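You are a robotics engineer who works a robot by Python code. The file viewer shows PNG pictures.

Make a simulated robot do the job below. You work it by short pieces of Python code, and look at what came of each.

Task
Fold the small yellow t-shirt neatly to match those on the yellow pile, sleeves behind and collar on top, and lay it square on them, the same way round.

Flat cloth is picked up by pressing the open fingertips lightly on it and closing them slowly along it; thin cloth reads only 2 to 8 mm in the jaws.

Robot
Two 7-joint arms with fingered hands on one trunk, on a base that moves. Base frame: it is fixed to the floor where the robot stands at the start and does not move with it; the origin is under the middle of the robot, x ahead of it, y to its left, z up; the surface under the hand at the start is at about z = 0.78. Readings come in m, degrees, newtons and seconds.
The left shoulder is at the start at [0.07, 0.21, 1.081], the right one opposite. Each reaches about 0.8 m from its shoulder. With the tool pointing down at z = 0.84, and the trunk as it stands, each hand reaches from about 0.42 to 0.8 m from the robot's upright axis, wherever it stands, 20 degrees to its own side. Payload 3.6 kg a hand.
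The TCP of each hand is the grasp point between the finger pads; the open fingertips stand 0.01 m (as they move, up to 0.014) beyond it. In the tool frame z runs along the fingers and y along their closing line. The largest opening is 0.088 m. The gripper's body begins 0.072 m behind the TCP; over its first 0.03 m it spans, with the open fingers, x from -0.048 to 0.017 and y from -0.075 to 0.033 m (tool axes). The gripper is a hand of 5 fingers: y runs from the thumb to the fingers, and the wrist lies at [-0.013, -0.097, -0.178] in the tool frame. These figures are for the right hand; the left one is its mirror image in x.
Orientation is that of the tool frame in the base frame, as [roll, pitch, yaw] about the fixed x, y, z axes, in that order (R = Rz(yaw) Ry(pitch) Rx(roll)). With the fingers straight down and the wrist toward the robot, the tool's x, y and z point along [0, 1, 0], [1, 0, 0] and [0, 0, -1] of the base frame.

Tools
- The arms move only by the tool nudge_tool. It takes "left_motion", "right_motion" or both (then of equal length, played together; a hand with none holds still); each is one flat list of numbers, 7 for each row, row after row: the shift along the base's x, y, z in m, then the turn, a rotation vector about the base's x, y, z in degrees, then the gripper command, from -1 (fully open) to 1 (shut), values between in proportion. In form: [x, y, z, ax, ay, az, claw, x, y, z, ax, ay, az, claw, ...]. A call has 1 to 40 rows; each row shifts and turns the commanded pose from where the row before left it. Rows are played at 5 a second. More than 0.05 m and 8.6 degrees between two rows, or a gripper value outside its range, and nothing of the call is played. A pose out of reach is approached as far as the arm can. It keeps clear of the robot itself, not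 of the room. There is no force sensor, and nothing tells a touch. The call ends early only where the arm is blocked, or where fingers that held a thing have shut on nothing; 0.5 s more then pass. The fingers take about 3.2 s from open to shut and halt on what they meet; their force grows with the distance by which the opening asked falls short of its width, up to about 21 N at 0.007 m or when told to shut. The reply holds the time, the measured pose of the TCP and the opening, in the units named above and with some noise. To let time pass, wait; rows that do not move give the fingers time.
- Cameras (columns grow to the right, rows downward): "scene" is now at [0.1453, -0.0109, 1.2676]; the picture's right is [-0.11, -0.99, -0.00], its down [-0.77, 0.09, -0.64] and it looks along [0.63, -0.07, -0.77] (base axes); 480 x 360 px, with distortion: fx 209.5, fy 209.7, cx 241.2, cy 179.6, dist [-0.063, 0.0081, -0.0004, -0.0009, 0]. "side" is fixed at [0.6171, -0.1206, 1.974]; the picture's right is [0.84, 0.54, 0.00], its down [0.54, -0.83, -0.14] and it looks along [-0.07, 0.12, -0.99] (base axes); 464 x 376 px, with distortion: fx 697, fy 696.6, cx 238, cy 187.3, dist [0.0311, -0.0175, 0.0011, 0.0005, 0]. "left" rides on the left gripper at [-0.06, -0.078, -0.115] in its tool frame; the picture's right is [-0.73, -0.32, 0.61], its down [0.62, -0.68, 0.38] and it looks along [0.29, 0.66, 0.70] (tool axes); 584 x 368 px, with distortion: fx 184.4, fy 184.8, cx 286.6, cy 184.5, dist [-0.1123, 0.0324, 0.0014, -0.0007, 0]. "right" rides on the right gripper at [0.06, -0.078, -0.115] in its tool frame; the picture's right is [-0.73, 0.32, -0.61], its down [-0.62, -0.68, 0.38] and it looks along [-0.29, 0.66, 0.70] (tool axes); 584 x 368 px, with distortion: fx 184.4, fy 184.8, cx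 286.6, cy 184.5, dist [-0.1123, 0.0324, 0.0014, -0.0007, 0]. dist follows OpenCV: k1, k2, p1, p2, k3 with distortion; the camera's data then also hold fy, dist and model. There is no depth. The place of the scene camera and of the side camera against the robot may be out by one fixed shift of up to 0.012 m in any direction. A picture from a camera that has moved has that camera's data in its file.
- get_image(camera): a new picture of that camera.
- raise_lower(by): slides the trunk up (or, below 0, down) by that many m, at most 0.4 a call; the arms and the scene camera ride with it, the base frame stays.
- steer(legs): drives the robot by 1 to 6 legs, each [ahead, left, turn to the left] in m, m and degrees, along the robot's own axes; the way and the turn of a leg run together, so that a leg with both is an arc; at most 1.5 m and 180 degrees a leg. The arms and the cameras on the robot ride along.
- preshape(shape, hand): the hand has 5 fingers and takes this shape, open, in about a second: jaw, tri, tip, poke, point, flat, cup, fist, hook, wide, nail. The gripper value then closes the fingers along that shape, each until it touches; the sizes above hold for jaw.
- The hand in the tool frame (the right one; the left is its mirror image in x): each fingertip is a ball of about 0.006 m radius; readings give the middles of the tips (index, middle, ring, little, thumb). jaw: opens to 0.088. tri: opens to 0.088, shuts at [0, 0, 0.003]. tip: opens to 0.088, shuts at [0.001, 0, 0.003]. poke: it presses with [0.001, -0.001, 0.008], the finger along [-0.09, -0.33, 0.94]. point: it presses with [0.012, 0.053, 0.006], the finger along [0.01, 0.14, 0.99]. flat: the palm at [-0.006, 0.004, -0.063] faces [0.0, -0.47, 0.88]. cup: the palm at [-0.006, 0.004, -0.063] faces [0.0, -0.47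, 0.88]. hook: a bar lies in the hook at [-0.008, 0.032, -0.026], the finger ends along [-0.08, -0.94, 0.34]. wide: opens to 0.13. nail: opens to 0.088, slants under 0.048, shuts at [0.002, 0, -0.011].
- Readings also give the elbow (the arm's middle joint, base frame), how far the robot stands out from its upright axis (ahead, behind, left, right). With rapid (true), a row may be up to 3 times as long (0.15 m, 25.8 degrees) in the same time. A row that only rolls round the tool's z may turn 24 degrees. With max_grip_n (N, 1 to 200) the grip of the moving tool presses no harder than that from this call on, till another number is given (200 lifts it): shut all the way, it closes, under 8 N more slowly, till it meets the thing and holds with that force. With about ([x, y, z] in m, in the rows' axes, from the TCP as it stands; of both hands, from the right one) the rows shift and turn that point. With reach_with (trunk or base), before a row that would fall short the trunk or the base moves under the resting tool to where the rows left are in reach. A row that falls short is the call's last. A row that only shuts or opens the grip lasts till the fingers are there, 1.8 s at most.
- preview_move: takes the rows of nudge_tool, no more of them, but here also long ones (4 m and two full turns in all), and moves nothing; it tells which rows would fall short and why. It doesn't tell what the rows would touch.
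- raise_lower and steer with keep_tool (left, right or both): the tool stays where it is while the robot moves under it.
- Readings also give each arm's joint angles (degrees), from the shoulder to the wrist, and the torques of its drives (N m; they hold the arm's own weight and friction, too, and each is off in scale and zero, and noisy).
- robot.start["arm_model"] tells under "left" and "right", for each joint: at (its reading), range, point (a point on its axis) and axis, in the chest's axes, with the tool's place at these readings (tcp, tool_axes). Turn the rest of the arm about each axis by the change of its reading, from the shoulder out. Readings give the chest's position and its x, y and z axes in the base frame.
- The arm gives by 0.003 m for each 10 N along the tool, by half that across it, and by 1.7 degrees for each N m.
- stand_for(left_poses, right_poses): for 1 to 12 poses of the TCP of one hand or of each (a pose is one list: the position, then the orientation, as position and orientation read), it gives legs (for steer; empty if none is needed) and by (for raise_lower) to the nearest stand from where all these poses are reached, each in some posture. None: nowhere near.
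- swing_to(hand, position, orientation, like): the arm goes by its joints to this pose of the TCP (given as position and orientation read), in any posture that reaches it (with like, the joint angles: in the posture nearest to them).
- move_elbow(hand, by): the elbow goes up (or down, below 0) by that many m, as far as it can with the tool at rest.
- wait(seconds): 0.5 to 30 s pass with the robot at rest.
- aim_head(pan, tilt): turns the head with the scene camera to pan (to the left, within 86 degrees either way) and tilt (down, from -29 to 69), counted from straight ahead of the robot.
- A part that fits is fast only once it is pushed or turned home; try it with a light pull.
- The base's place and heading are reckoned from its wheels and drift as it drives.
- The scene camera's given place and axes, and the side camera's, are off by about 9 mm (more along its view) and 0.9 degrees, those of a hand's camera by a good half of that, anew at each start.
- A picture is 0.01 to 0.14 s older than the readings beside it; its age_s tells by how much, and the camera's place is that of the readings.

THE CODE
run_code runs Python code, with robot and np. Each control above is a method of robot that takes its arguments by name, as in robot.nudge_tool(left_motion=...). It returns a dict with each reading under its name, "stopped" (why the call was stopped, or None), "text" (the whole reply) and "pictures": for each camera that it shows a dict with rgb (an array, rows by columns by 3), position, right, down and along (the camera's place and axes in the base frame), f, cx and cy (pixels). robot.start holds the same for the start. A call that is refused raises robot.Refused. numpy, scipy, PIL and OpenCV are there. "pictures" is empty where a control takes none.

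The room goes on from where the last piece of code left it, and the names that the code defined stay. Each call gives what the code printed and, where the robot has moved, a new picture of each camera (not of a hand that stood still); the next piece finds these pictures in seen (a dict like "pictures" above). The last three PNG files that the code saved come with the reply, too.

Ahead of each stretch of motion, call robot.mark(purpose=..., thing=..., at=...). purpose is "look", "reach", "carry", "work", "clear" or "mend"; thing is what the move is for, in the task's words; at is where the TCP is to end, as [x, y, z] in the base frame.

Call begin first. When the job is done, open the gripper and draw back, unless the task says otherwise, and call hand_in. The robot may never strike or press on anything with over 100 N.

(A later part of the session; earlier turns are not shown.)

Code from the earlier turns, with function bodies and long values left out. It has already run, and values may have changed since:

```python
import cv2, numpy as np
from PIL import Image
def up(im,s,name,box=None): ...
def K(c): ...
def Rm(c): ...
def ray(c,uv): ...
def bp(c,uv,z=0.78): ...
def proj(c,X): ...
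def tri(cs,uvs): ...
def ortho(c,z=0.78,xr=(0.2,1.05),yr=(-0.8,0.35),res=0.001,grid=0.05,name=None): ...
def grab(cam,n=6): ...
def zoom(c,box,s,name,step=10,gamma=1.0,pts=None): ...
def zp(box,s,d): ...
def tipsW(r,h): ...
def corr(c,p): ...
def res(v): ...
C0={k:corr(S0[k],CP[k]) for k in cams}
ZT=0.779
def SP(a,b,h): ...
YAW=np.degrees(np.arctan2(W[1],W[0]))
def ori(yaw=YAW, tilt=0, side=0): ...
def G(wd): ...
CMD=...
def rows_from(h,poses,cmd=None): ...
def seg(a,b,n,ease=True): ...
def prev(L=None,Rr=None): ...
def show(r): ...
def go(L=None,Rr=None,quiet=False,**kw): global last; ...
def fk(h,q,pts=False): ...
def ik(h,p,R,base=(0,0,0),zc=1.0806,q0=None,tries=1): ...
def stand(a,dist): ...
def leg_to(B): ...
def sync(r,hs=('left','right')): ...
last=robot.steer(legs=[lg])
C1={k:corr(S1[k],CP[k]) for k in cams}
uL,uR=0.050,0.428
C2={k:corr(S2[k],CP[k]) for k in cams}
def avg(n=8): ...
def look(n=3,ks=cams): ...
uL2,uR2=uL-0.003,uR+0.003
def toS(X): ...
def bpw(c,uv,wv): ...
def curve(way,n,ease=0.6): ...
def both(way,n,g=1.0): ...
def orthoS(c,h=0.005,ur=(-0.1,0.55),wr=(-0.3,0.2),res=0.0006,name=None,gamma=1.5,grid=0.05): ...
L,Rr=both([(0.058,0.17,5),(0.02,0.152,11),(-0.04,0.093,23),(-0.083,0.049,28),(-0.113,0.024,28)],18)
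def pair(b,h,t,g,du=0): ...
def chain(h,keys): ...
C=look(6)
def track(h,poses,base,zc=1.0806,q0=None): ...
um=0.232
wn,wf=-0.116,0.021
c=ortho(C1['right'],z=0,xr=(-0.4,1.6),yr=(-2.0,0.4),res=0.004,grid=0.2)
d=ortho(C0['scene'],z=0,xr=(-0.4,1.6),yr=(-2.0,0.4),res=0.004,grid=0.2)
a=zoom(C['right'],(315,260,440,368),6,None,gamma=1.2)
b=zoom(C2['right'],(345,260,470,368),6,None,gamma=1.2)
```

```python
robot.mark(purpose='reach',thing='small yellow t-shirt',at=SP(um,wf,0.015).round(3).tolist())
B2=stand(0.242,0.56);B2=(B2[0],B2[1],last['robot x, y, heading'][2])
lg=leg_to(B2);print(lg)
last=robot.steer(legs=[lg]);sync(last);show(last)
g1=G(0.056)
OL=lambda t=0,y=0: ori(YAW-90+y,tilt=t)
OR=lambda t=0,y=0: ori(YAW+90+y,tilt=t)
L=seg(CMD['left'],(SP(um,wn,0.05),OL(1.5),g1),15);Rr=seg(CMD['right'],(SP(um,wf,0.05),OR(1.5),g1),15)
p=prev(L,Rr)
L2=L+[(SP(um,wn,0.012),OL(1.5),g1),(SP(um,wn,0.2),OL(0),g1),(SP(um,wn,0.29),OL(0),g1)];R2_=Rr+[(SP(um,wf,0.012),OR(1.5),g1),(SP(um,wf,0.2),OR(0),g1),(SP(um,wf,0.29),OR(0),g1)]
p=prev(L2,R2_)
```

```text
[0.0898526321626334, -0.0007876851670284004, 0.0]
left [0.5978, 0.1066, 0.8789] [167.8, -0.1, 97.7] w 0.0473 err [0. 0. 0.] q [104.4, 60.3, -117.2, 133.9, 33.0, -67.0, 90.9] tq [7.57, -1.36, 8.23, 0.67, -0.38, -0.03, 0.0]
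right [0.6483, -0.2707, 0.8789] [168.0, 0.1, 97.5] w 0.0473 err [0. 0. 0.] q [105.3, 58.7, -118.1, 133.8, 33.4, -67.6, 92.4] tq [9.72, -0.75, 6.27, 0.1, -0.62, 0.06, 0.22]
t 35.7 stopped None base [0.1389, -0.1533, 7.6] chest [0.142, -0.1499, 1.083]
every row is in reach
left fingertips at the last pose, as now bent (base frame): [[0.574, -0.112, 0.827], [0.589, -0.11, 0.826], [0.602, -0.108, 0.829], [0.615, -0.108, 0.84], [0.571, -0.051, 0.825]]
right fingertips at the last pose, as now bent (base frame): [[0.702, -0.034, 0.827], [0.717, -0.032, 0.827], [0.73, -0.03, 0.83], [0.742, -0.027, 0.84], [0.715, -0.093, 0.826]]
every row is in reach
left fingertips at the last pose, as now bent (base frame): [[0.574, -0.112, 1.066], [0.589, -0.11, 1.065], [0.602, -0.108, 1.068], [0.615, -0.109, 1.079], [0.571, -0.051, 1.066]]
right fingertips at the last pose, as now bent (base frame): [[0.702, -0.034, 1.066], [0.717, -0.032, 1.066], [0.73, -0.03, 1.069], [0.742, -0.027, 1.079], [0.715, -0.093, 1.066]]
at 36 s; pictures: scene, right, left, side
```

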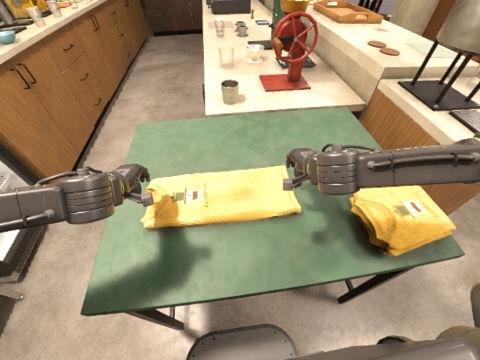

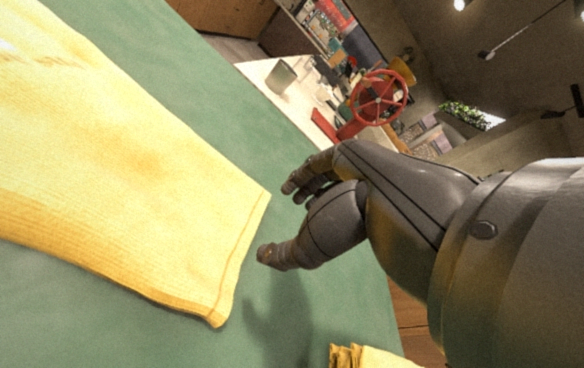

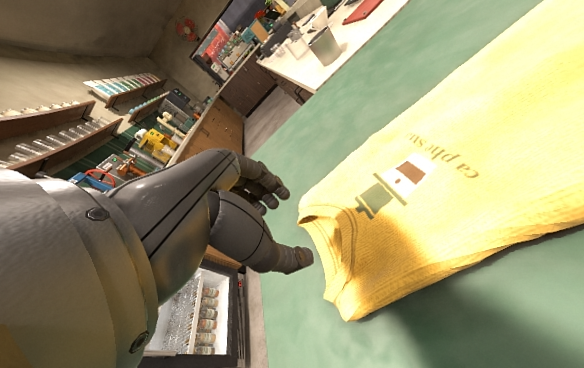

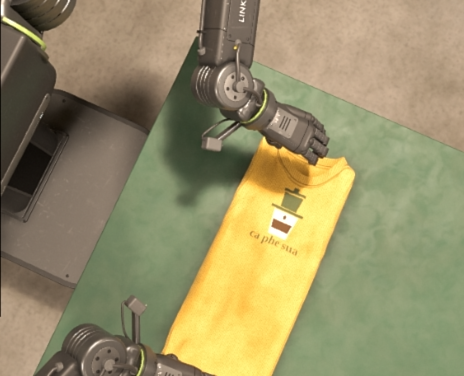

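```python
C3=look(8);R3=last
r=go(L,Rr)
C=look(4)
a=orthoS(C3['scene'],h=0.012,wr=(-0.2,0.1),res=0.0007);b=orthoS(C['side'],h=0.012,wr=(-0.2,0.1),res=0.0007)
Image.fromarray(np.vstack([a,b])).save('a.png')
a=orthoS(C['left'],h=0.010,ur=(0.05,0.45),wr=(-0.2,0.1),res=0.0006);b=orthoS(C['right'],h=0.010,ur=(0.05,0.45),wr=(-0.2,0.1),res=0.0006)
Image.fromarray(np.hstack([a,b])).save('b.png')
print(toS(tipsW(r,'left')).round(4),toS(tipsW(r,'right')).round(4))
```

```text
left [0.5755, -0.0813, 0.8298] [178.4, 0.0, 7.7] w 0.0568 err [-0.0011  0.0004  0.0008] q [97.8, 34.3, -113.9, 107.3, 110.9, -34.1, -31.9] tq [9.84, -0.37, 8.83, 0.42, 0.29, 0.71, -0.02]
right [0.7117, -0.0631, 0.8294] [178.4, -0.2, -172.2] w 0.0571 err [-0.0007  0.0003  0.0004] q [86.6, 18.0, -99.5, 63.9, 124.2, -54.0, -57.7] tq [14.8, -0.17, 6.67, -0.59, 0.36, 0.32, 0.18]
t 39.6 stopped None base [0.139, -0.1533, 7.6] chest [0.1421, -0.1496, 1.0829]
[[ 0.2661 -0.1211  0.0489]
 [ 0.2654 -0.1071  0.0491]
 [ 0.2649 -0.0941  0.0511]
 [ 0.267  -0.0808  0.062 ]
 [ 0.1974 -0.1168  0.0469]] [[0.1974 0.0155 0.0482]
 [0.1986 0.0309 0.0482]
 [0.1978 0.0426 0.0511]
 [0.1973 0.0558 0.0611]
 [0.2659 0.0202 0.0463]]
at 40 s; pictures: scene, right, left, side, a.png, b.png
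```

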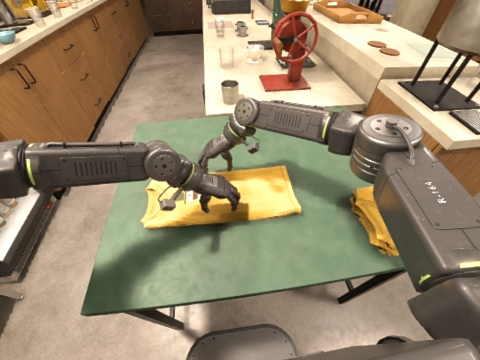

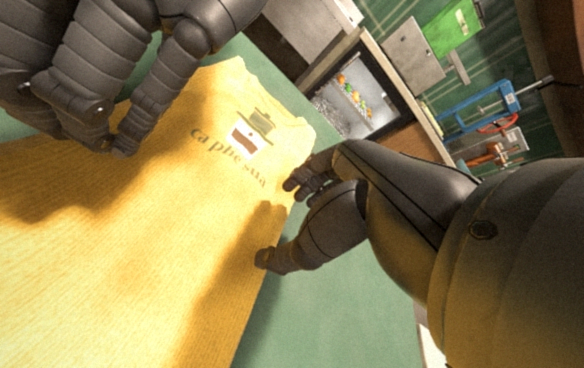

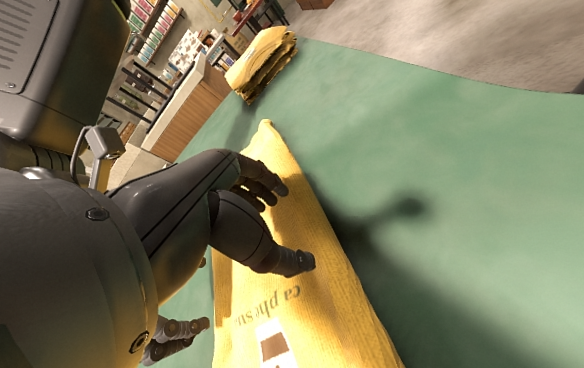

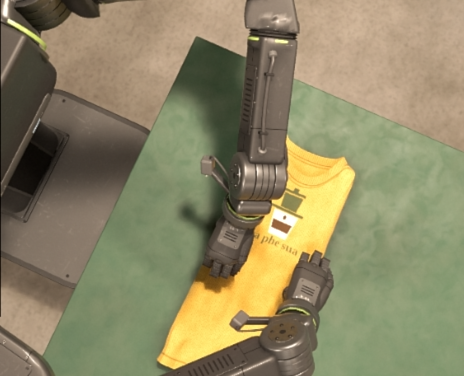

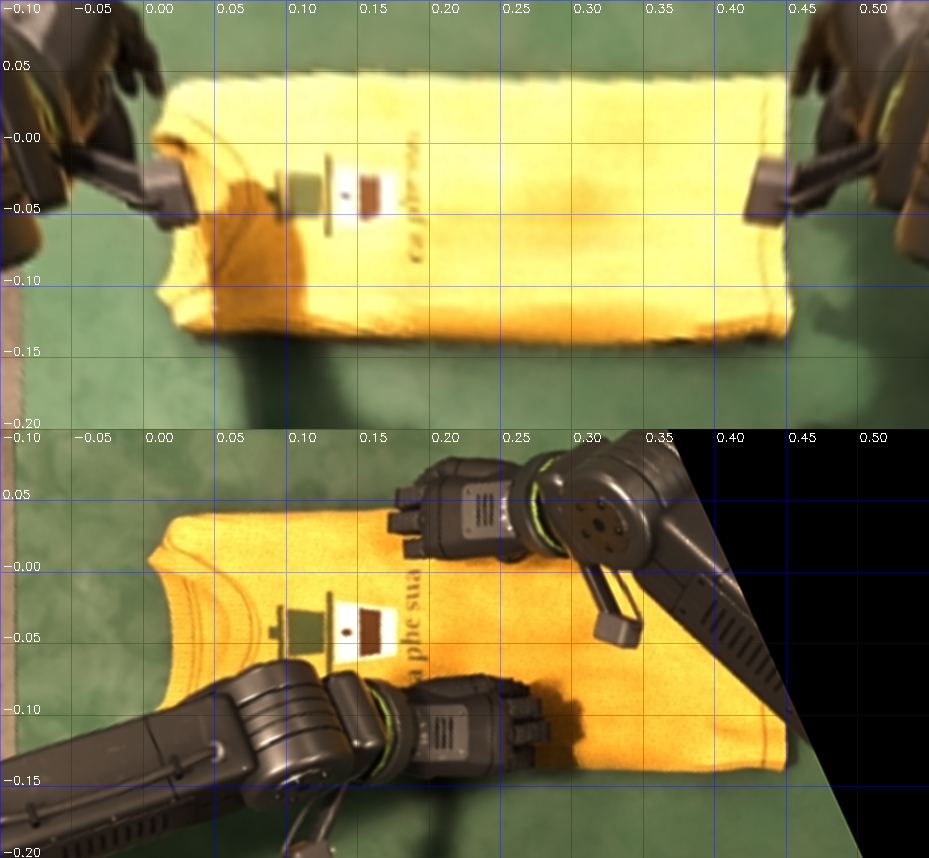

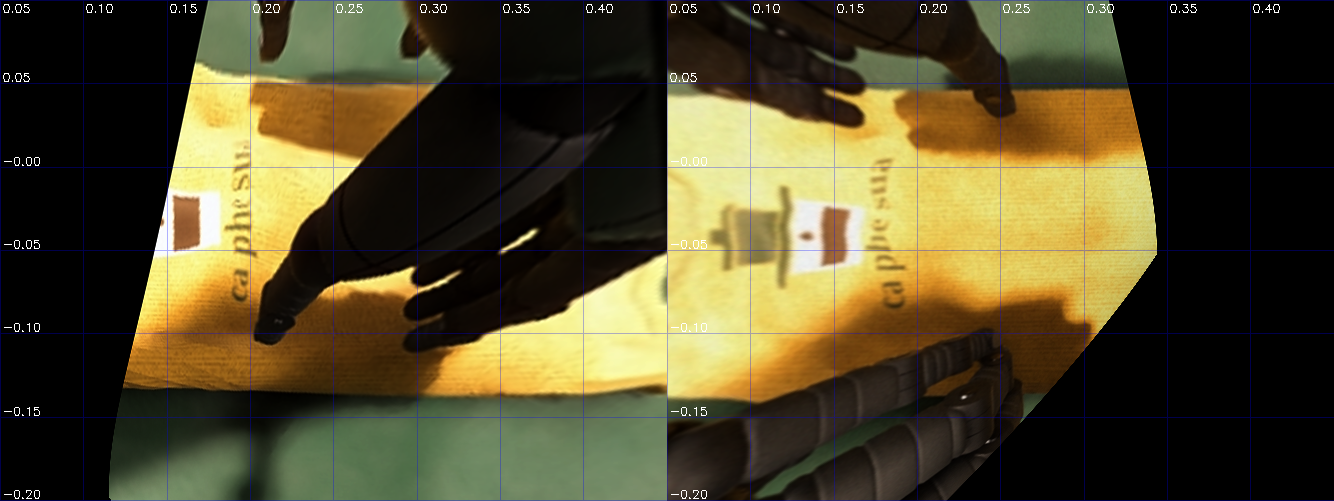

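```python
def off(h): return CMD[h][0]-np.array(last[h+'_position'])
L=chain('left',[((SP(um,wn,0.018),OL(0.5),g1),3,True),((SP(um,wn,0.0115),OL(0.5),g1),2,False)])
Rr=chain('right',[((SP(um,wf,0.018),OR(0.5),g1),3,True),((SP(um,wf,0.0115),OR(0.5),g1),2,False)])
r=go(L,Rr)
print(toS(tipsW(r,'left')).round(4),toS(tipsW(r,'right')).round(4))
```

```text
left [0.5762, -0.0817, 0.7932] [179.2, -0.1, 7.7] w 0.0541 err [-0.0004 -0.      0.0027] q [94.5, 32.1, -116.7, 104.5, 108.7, -30.8, -32.9] tq [7.64, -0.86, 5.76, 0.52, 0.31, 0.02, -0.07]
right [0.712, -0.0628, 0.7931] [179.2, 0.2, -172.2] w 0.0561 err [-0.0004  0.0006  0.0026] q [83.3, 16.2, -101.2, 60.7, 124.1, -51.7, -60.7] tq [13.19, -0.2, 4.14, -0.47, -0.06, 0.15, 0.21]
t 41.2 stopped None base [0.139, -0.1533, 7.6] chest [0.1411, -0.1497, 1.0845]
[[ 0.2665 -0.1205  0.0118]
 [ 0.266  -0.1069  0.0122]
 [ 0.2654 -0.0935  0.0141]
 [ 0.2676 -0.0802  0.025 ]
 [ 0.1972 -0.1164  0.0115]] [[0.1972 0.0158 0.0114]
 [0.1976 0.0291 0.0113]
 [0.1975 0.0429 0.0144]
 [0.1969 0.0561 0.0246]
 [0.2666 0.0228 0.0101]]
at 41 s; pictures: scene, right, left, side
```

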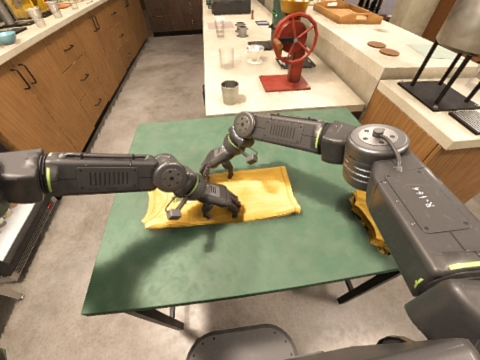

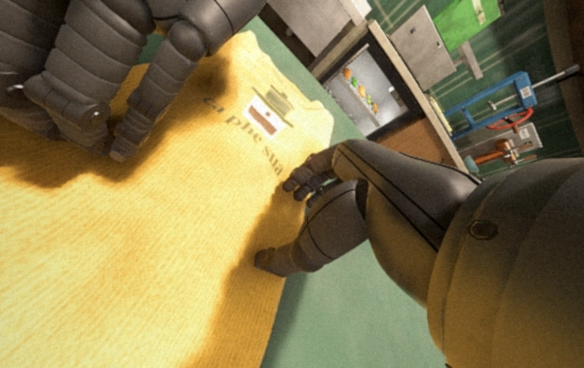

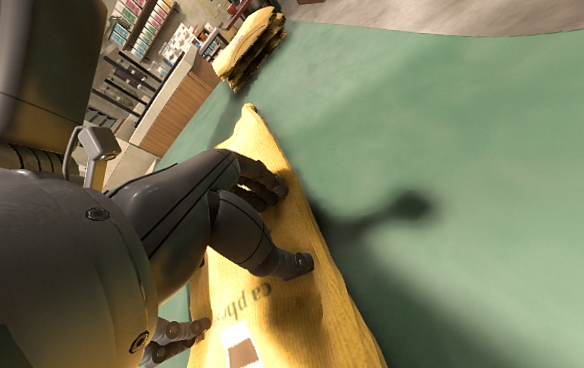

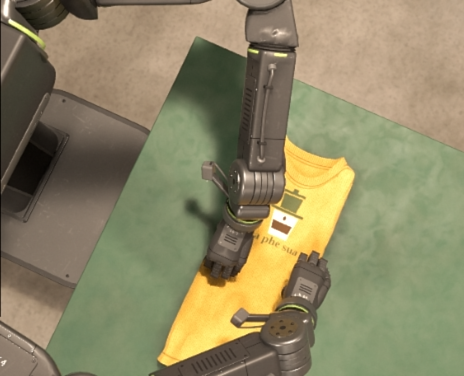

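```python
robot.mark(purpose='work',thing='small yellow t-shirt',at=SP(um,wf,0.013).round(3).tolist())
L=seg(CMD['left'],(SP(um-0.001,wn,0.0115),OL(0.5),1.0),15,False);Rr=seg(CMD['right'],(SP(um+0.001,wf,0.0115),OR(0.5),1.0),15,False)
L+=[L[-1]];Rr+=[Rr[-1]]
r=go(L,Rr);print(r['left_fingertips'],r['right_fingertips'])
C=look()
a=zoom(C['left'],(200,100,400,320),3,None,gamma=1.2,step=20);b=zoom(C['right'],(100,100,380,320),3,None,gamma=1.2,step=20)
Image.fromarray(np.hstack([a,b])).save('a.png')
zoom(C['scene'],(130,130,320,250),6,'b.png',gamma=1.5)
```

```text
left [0.5758, -0.0808, 0.7927] [179.1, 0.0, 7.7] w 0.0116 err [-0.0007 -0.0001  0.0022] q [94.3, 32.4, -116.6, 104.6, 108.9, -30.9, -33.3] tq [8.26, -0.87, 6.24, 0.12, 0.11, -0.02, -0.06]
right [0.7115, -0.0638, 0.793] [179.1, 0.2, -172.3] w 0.0095 err [-0.001   0.0006  0.0025] q [83.3, 16.5, -101.2, 61.1, 124.0, -51.5, -60.6] tq [12.78, 0.4, 4.49, -0.37, -0.04, -0.01, 0.16]
t 46.4 stopped None base [0.1391, -0.1533, 7.6] chest [0.1411, -0.1497, 1.0844]
[[-0.0046, 0.0138, 0.0028], [0.0095, 0.0123, 0.0021], [0.0242, 0.0086, 0.0012], [0.0355, 0.0086, -0.0101], [-0.0011, -0.0044, 0.0002]] [[0.0059, 0.0106, 0.0029], [-0.0089, 0.011, 0.0023], [-0.0244, 0.0076, -0.0004], [-0.0361, 0.008, -0.0102], [0.0018, -0.0043, -0.0009]]
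at 47 s; pictures: scene, right, left, side, a.png, b.png
```

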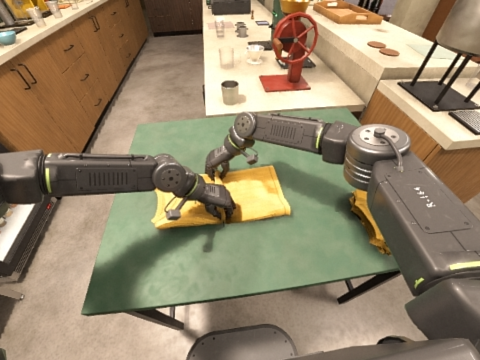

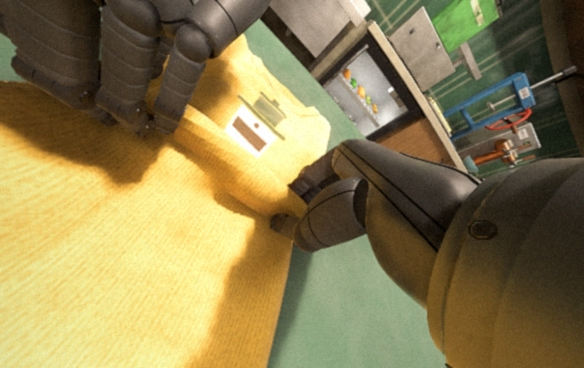

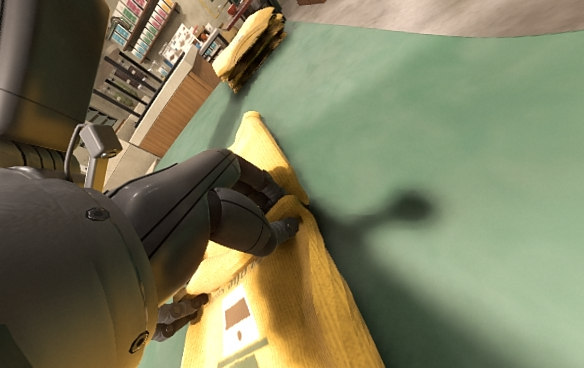

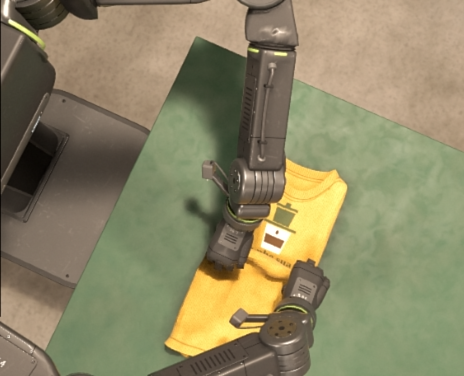

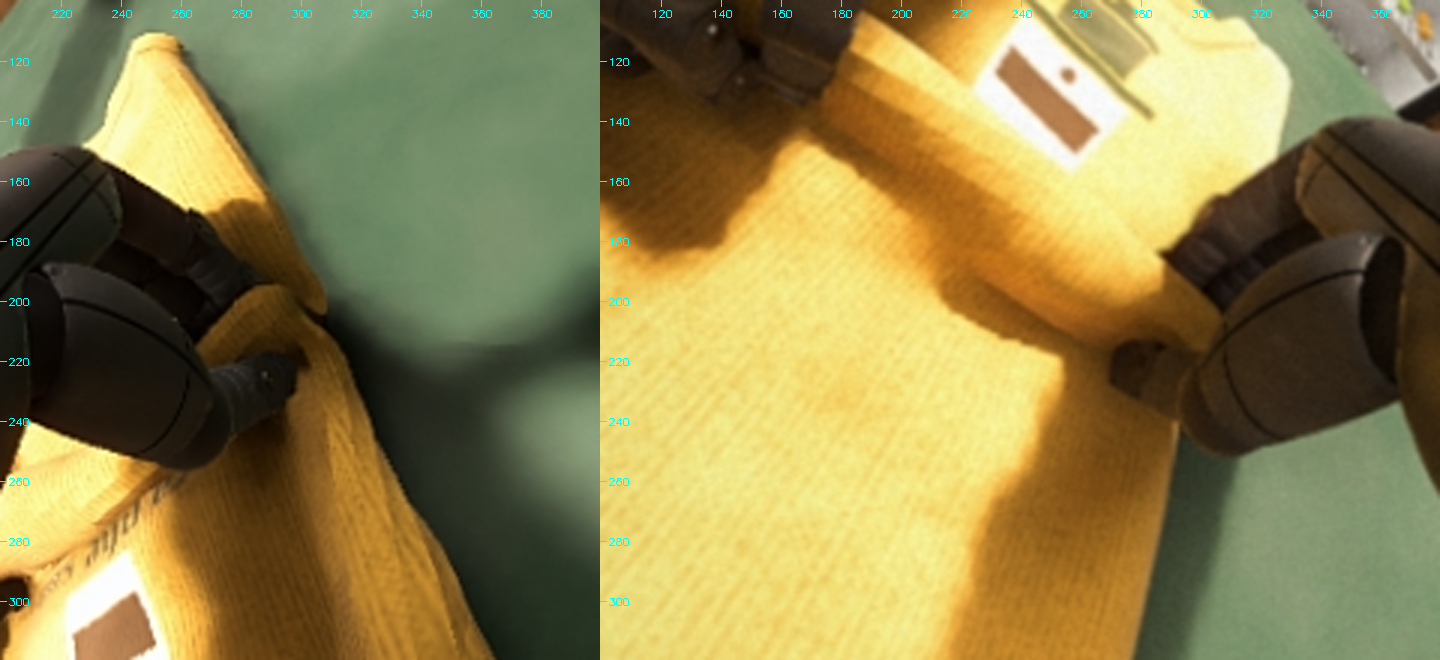

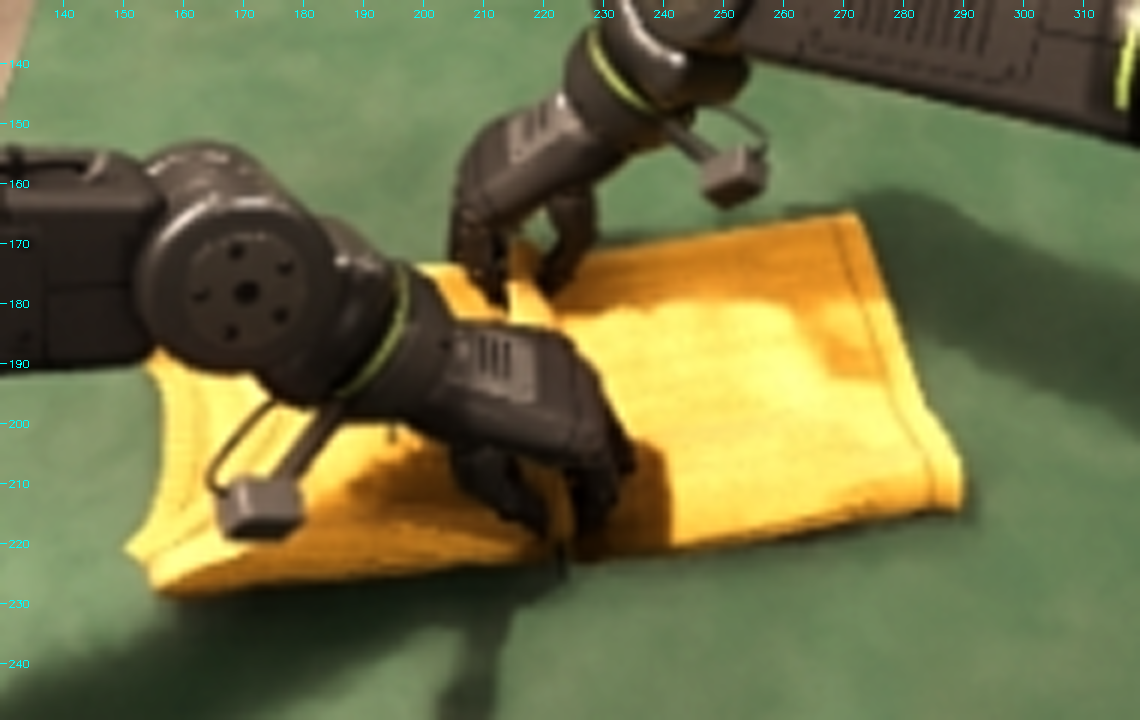

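```python
robot.mark(purpose='work',thing='small yellow t-shirt',at=SP(um,wf,0.285).round(3).tolist())
dl=0.0035
L=seg(CMD['left'],(SP(um-dl,wn-0.001,0.12),OL(0),1.0),10);Rr=seg(CMD['right'],(SP(um+dl,wf+0.001,0.12),OR(0),1.0),10)
r=go(L,Rr)
C=look()
zoom(C['scene'],(130,110,320,250),6,'b.png',gamma=1.0)
zoom(C['left'],(200,100,480,368),4,'a.png',gamma=0.9,step=20)
```

```text
left [0.5745, -0.0775, 0.8996] [179.7, 0.0, 7.6] w 0.0075 err [-0.0006  0.0008  0.0006] q [105.7, 36.0, -109.9, 109.4, 116.6, -41.8, -29.7] tq [9.83, -0.66, 9.49, -0.53, 0.4, 0.56, -0.05]
right [0.7129, -0.067, 0.8992] [179.7, 0.0, -172.2] w 0.0048 err [-0.0009 -0.0003  0.0002] q [94.5, 19.1, -98.9, 66.3, 125.7, -59.3, -52.9] tq [15.95, -0.27, 6.4, -0.93, 0.3, 0.43, 0.23]
t 50.0 stopped None base [0.139, -0.1533, 7.6] chest [0.1422, -0.1496, 1.0823]
at 50 s; pictures: scene, right, left, side, b.png, a.png
```

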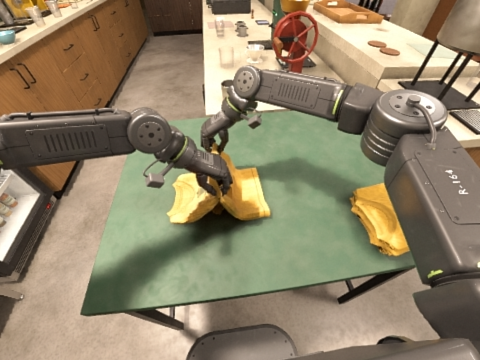

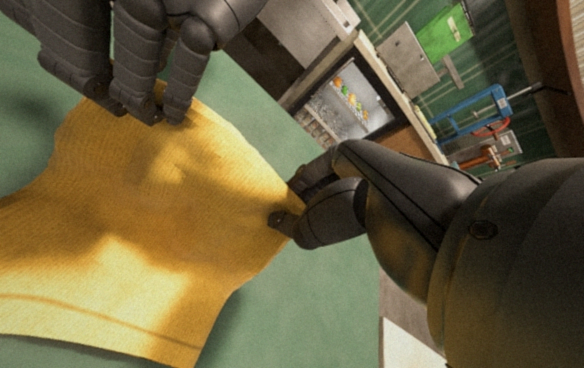

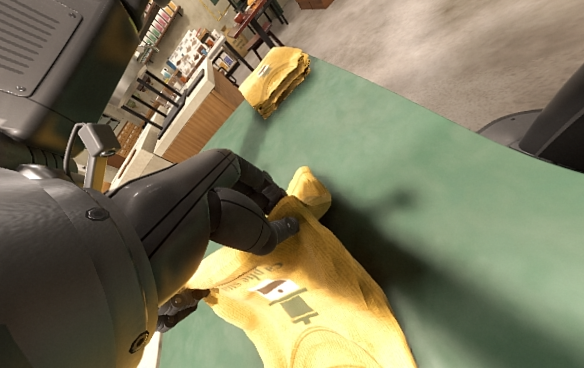

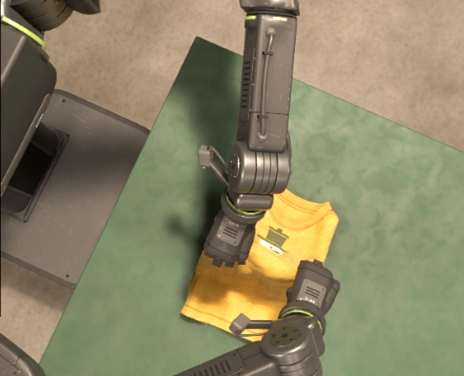

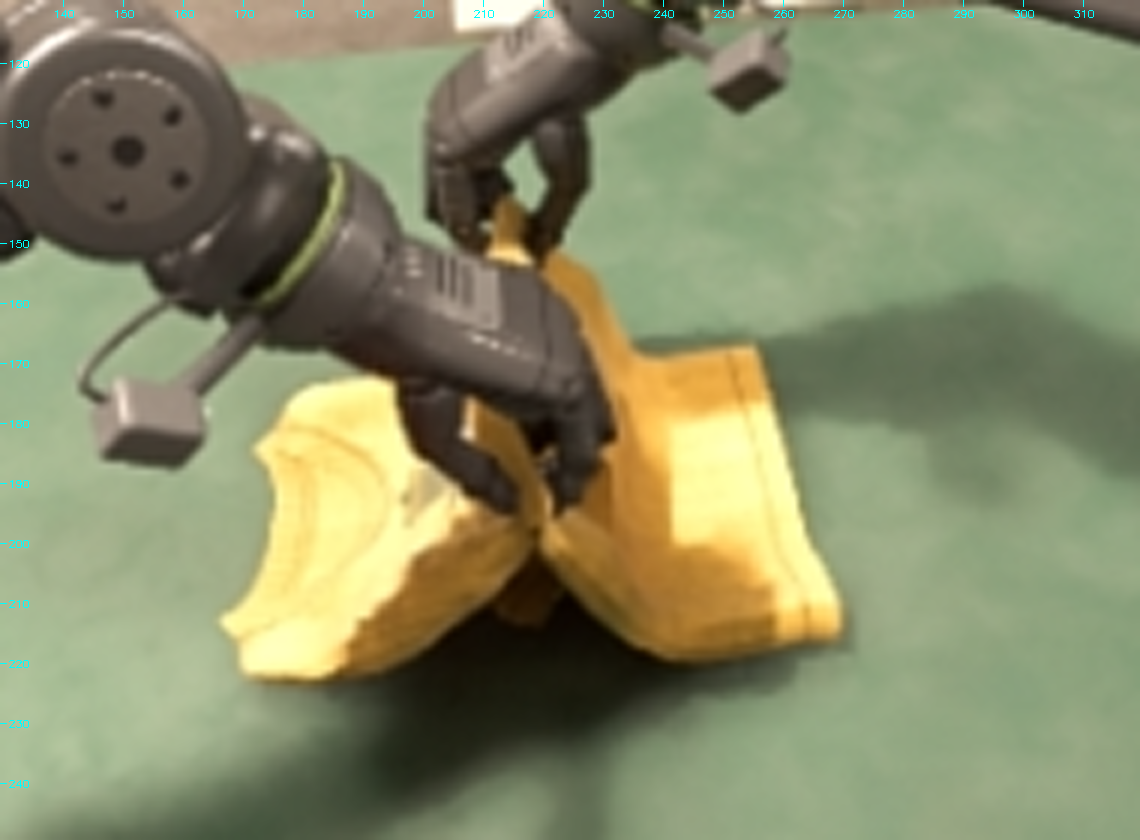

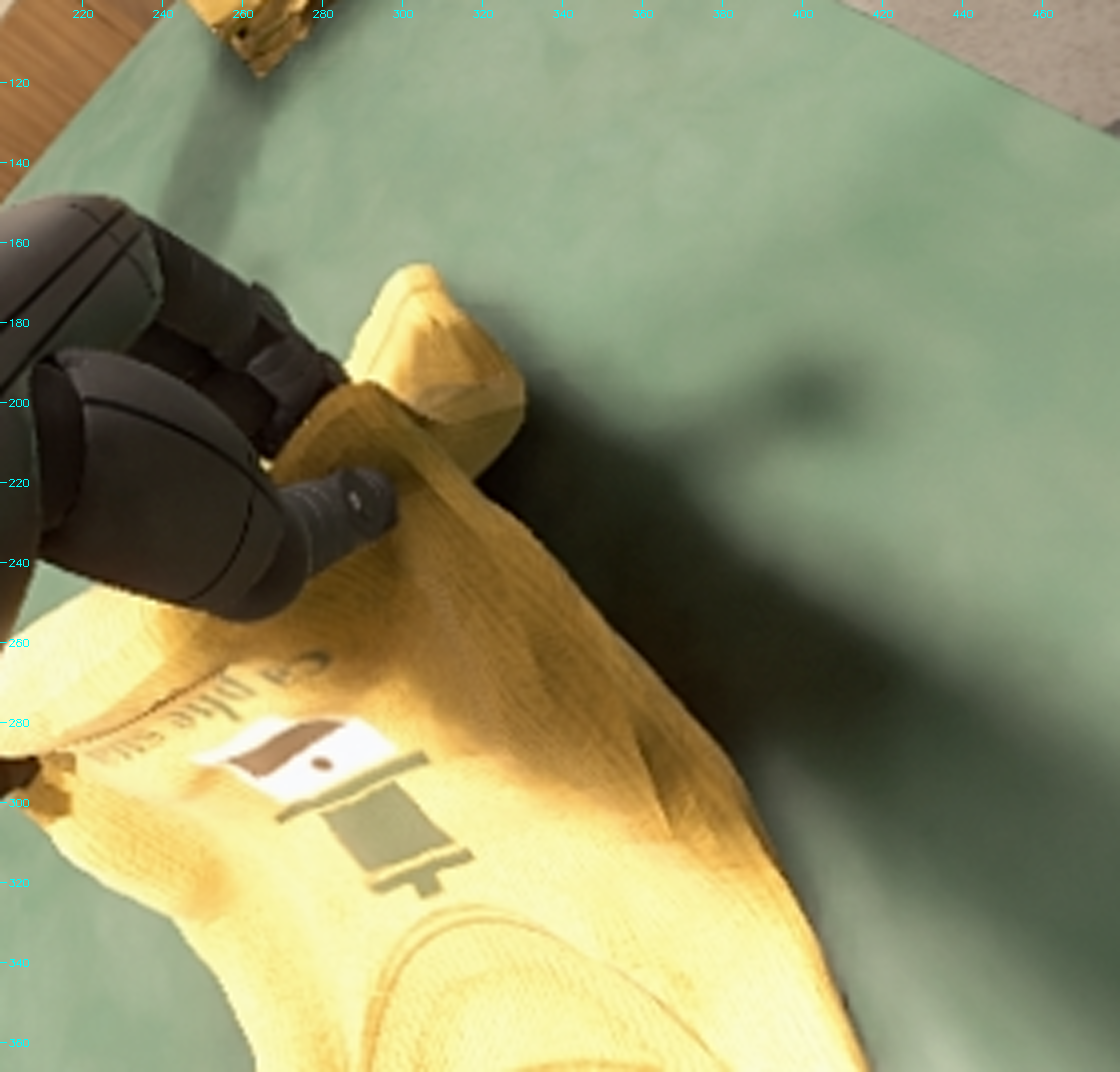

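```python
C=look(16)
zoom(C['scene'],(180,170,260,235),14,'a.png',gamma=0.55)
for hh in(0.003,0.02,0.04,0.06): print(hh,toS(bp(C['scene'],[(218,213.5),(212,211),(224,208)],ZT+hh)).round(3).tolist())
zoom(C['right'],(0,40,340,368),3,'b.png',gamma=0.9,step=20)
zoom(C['side'],(160,170,360,360),5,'c.png',gamma=1.2)
print(last['left_fingertips'],last['right_fingertips'])
```

```text
0.003 [[0.223, -0.105, 0.003], [0.206, -0.095, 0.003], [0.241, -0.089, 0.003]]
0.02 [[0.224, -0.115, 0.02], [0.208, -0.105, 0.02], [0.241, -0.1, 0.02]]
0.04 [[0.225, -0.127, 0.04], [0.21, -0.118, 0.04], [0.242, -0.113, 0.04]]
0.06 [[0.226, -0.139, 0.06], [0.212, -0.13, 0.06], [0.242, -0.125, 0.06]]
[[-0.0035, 0.0122, 0.0037], [0.0087, 0.0102, 0.0032], [0.024, 0.0072, -0.0001], [0.0363, 0.0075, -0.0104], [-0.0011, -0.0044, 0.0002]] [[0.0066, 0.0102, 0.0044], [-0.0088, 0.0095, 0.0031], [-0.0246, 0.0041, 0.0004], [-0.0352, 0.005, -0.0097], [0.0038, -0.0039, 0.0004]]
at 50 s; pictures: a.png, b.png, c.png
```

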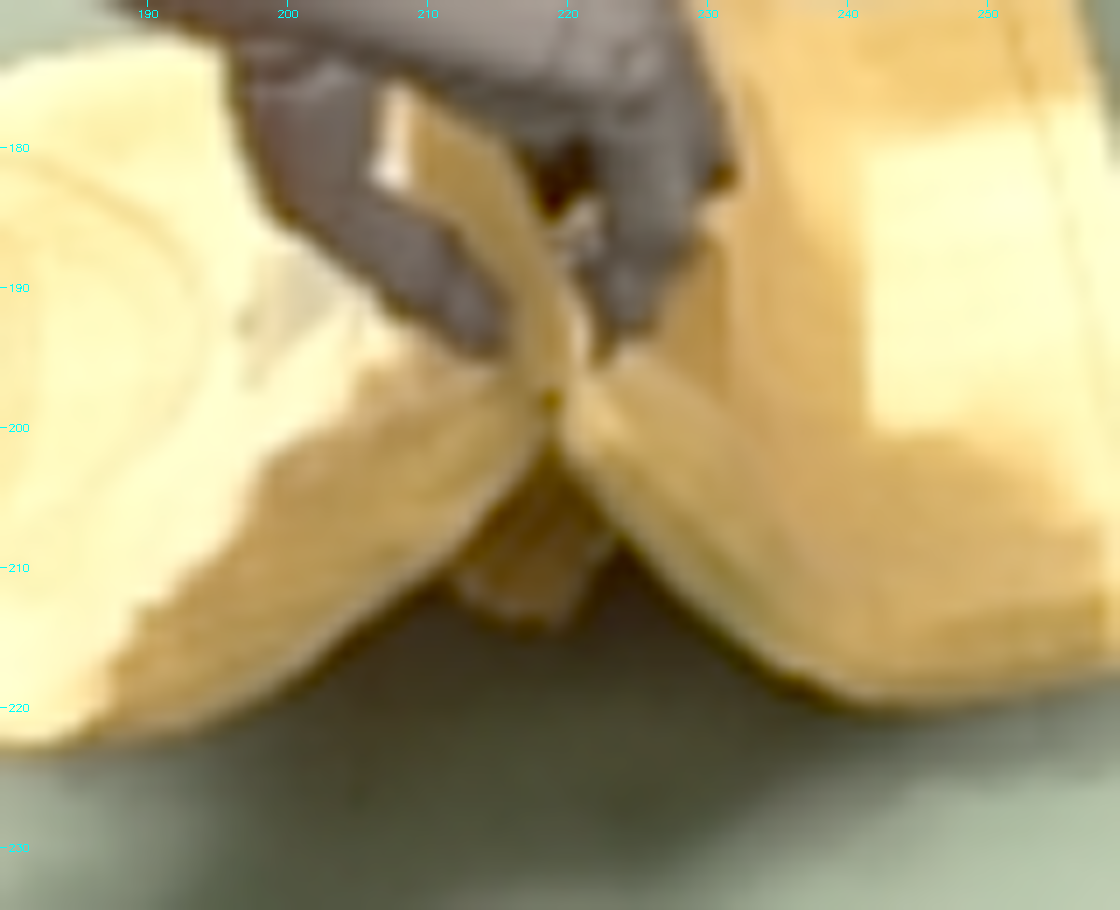

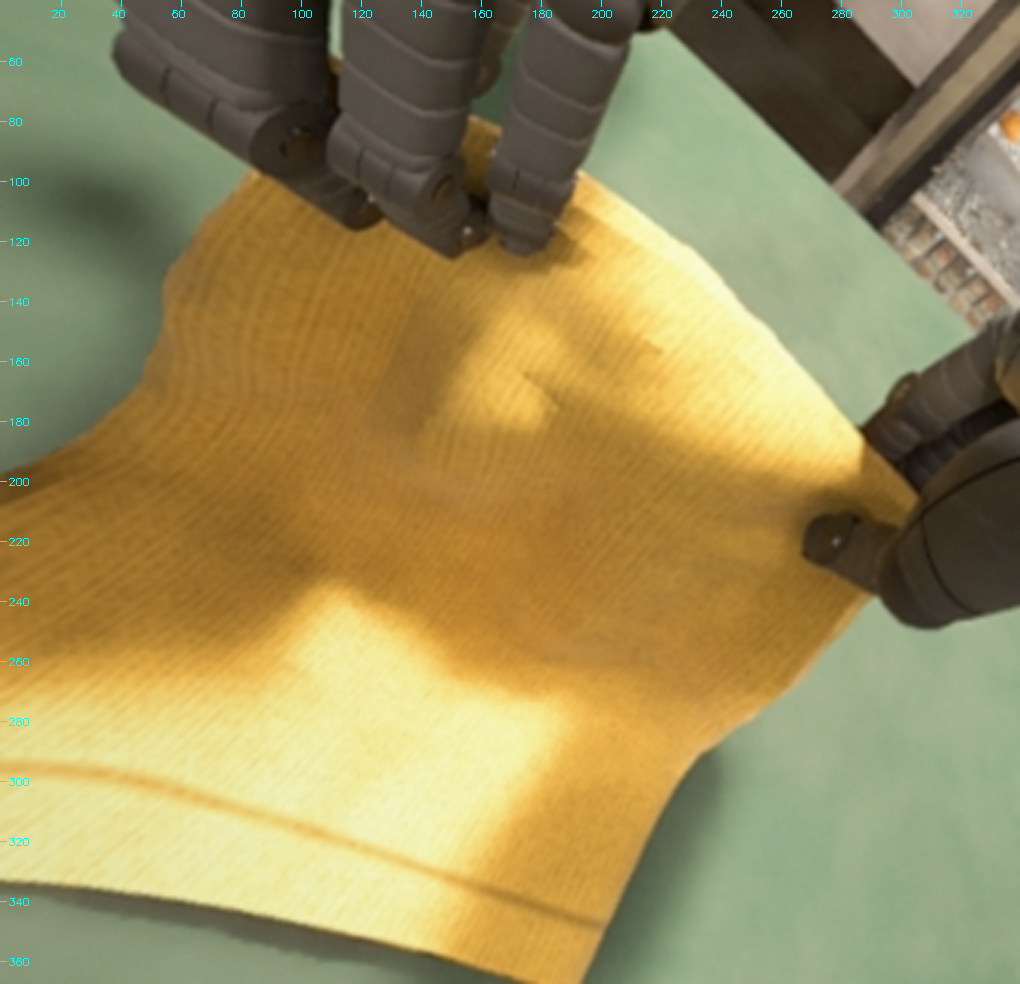

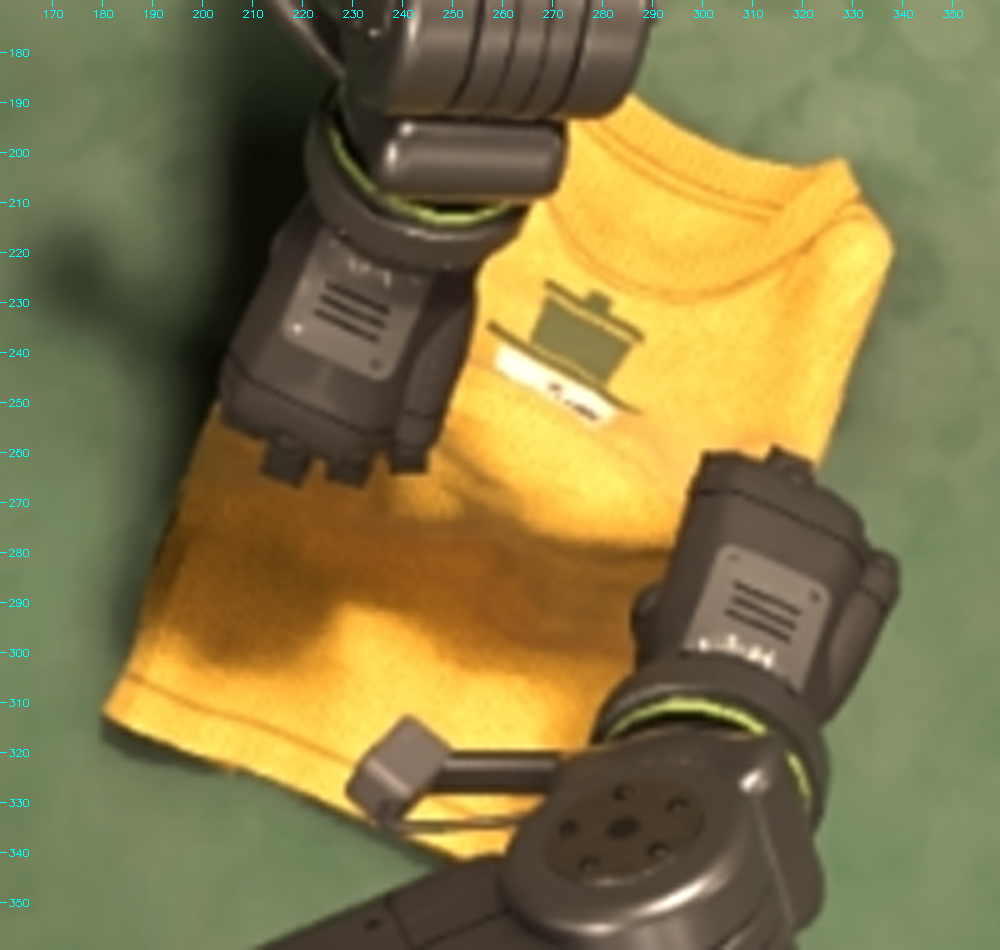

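```python
L=seg(CMD['left'],(SP(um-dl,wn-0.001-0.01,0.285),OL(0),1.0),14);Rr=seg(CMD['right'],(SP(um+dl,wf+0.001-0.01,0.285),OR(0),1.0),14)
prev(L,Rr)
r=go(L,Rr)
C=look(10)
zoom(C['scene'],(140,60,320,250),6,'a.png',gamma=0.8)
zoom(C['left'],(150,100,480,368),3,'b.png',gamma=0.9,step=20)
zoom(C['right'],(0,40,340,368),3,'c.png',gamma=0.9,step=20)
```

```text
every row is in reach
left fingertips at the last pose, as now bent (base frame): [[0.561, -0.092, 1.061], [0.574, -0.088, 1.061], [0.588, -0.083, 1.064], [0.6, -0.081, 1.074], [0.562, -0.075, 1.064]]
right fingertips at the last pose, as now bent (base frame): [[0.694, -0.059, 1.061], [0.709, -0.058, 1.062], [0.725, -0.061, 1.064], [0.736, -0.059, 1.075], [0.699, -0.073, 1.064]]
left [0.564, -0.0794, 1.0648] [179.7, 0.0, 7.6] w 0.0075 err [-0.0012  0.0003  0.0008] q [120.4, 35.9, -98.7, 103.7, 131.9, -59.5, -27.4] tq [9.09, -1.52, 8.17, -2.33, 0.42, 0.68, -0.06]
right [0.7026, -0.0682, 1.0645] [179.8, 0.0, -172.2] w 0.0048 err [-0.0013 -0.0001  0.0005] q [109.2, 16.8, -93.1, 60.2, 131.4, -74.7, -46.7] tq [15.41, 0.03, 6.06, -1.8, 0.34, 0.39, 0.23]
t 53.2 stopped None base [0.139, -0.1533, 7.6] chest [0.1418, -0.1496, 1.0827]
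at 54 s; pictures: scene, right, left, side, a.png, b.png, c.png
```

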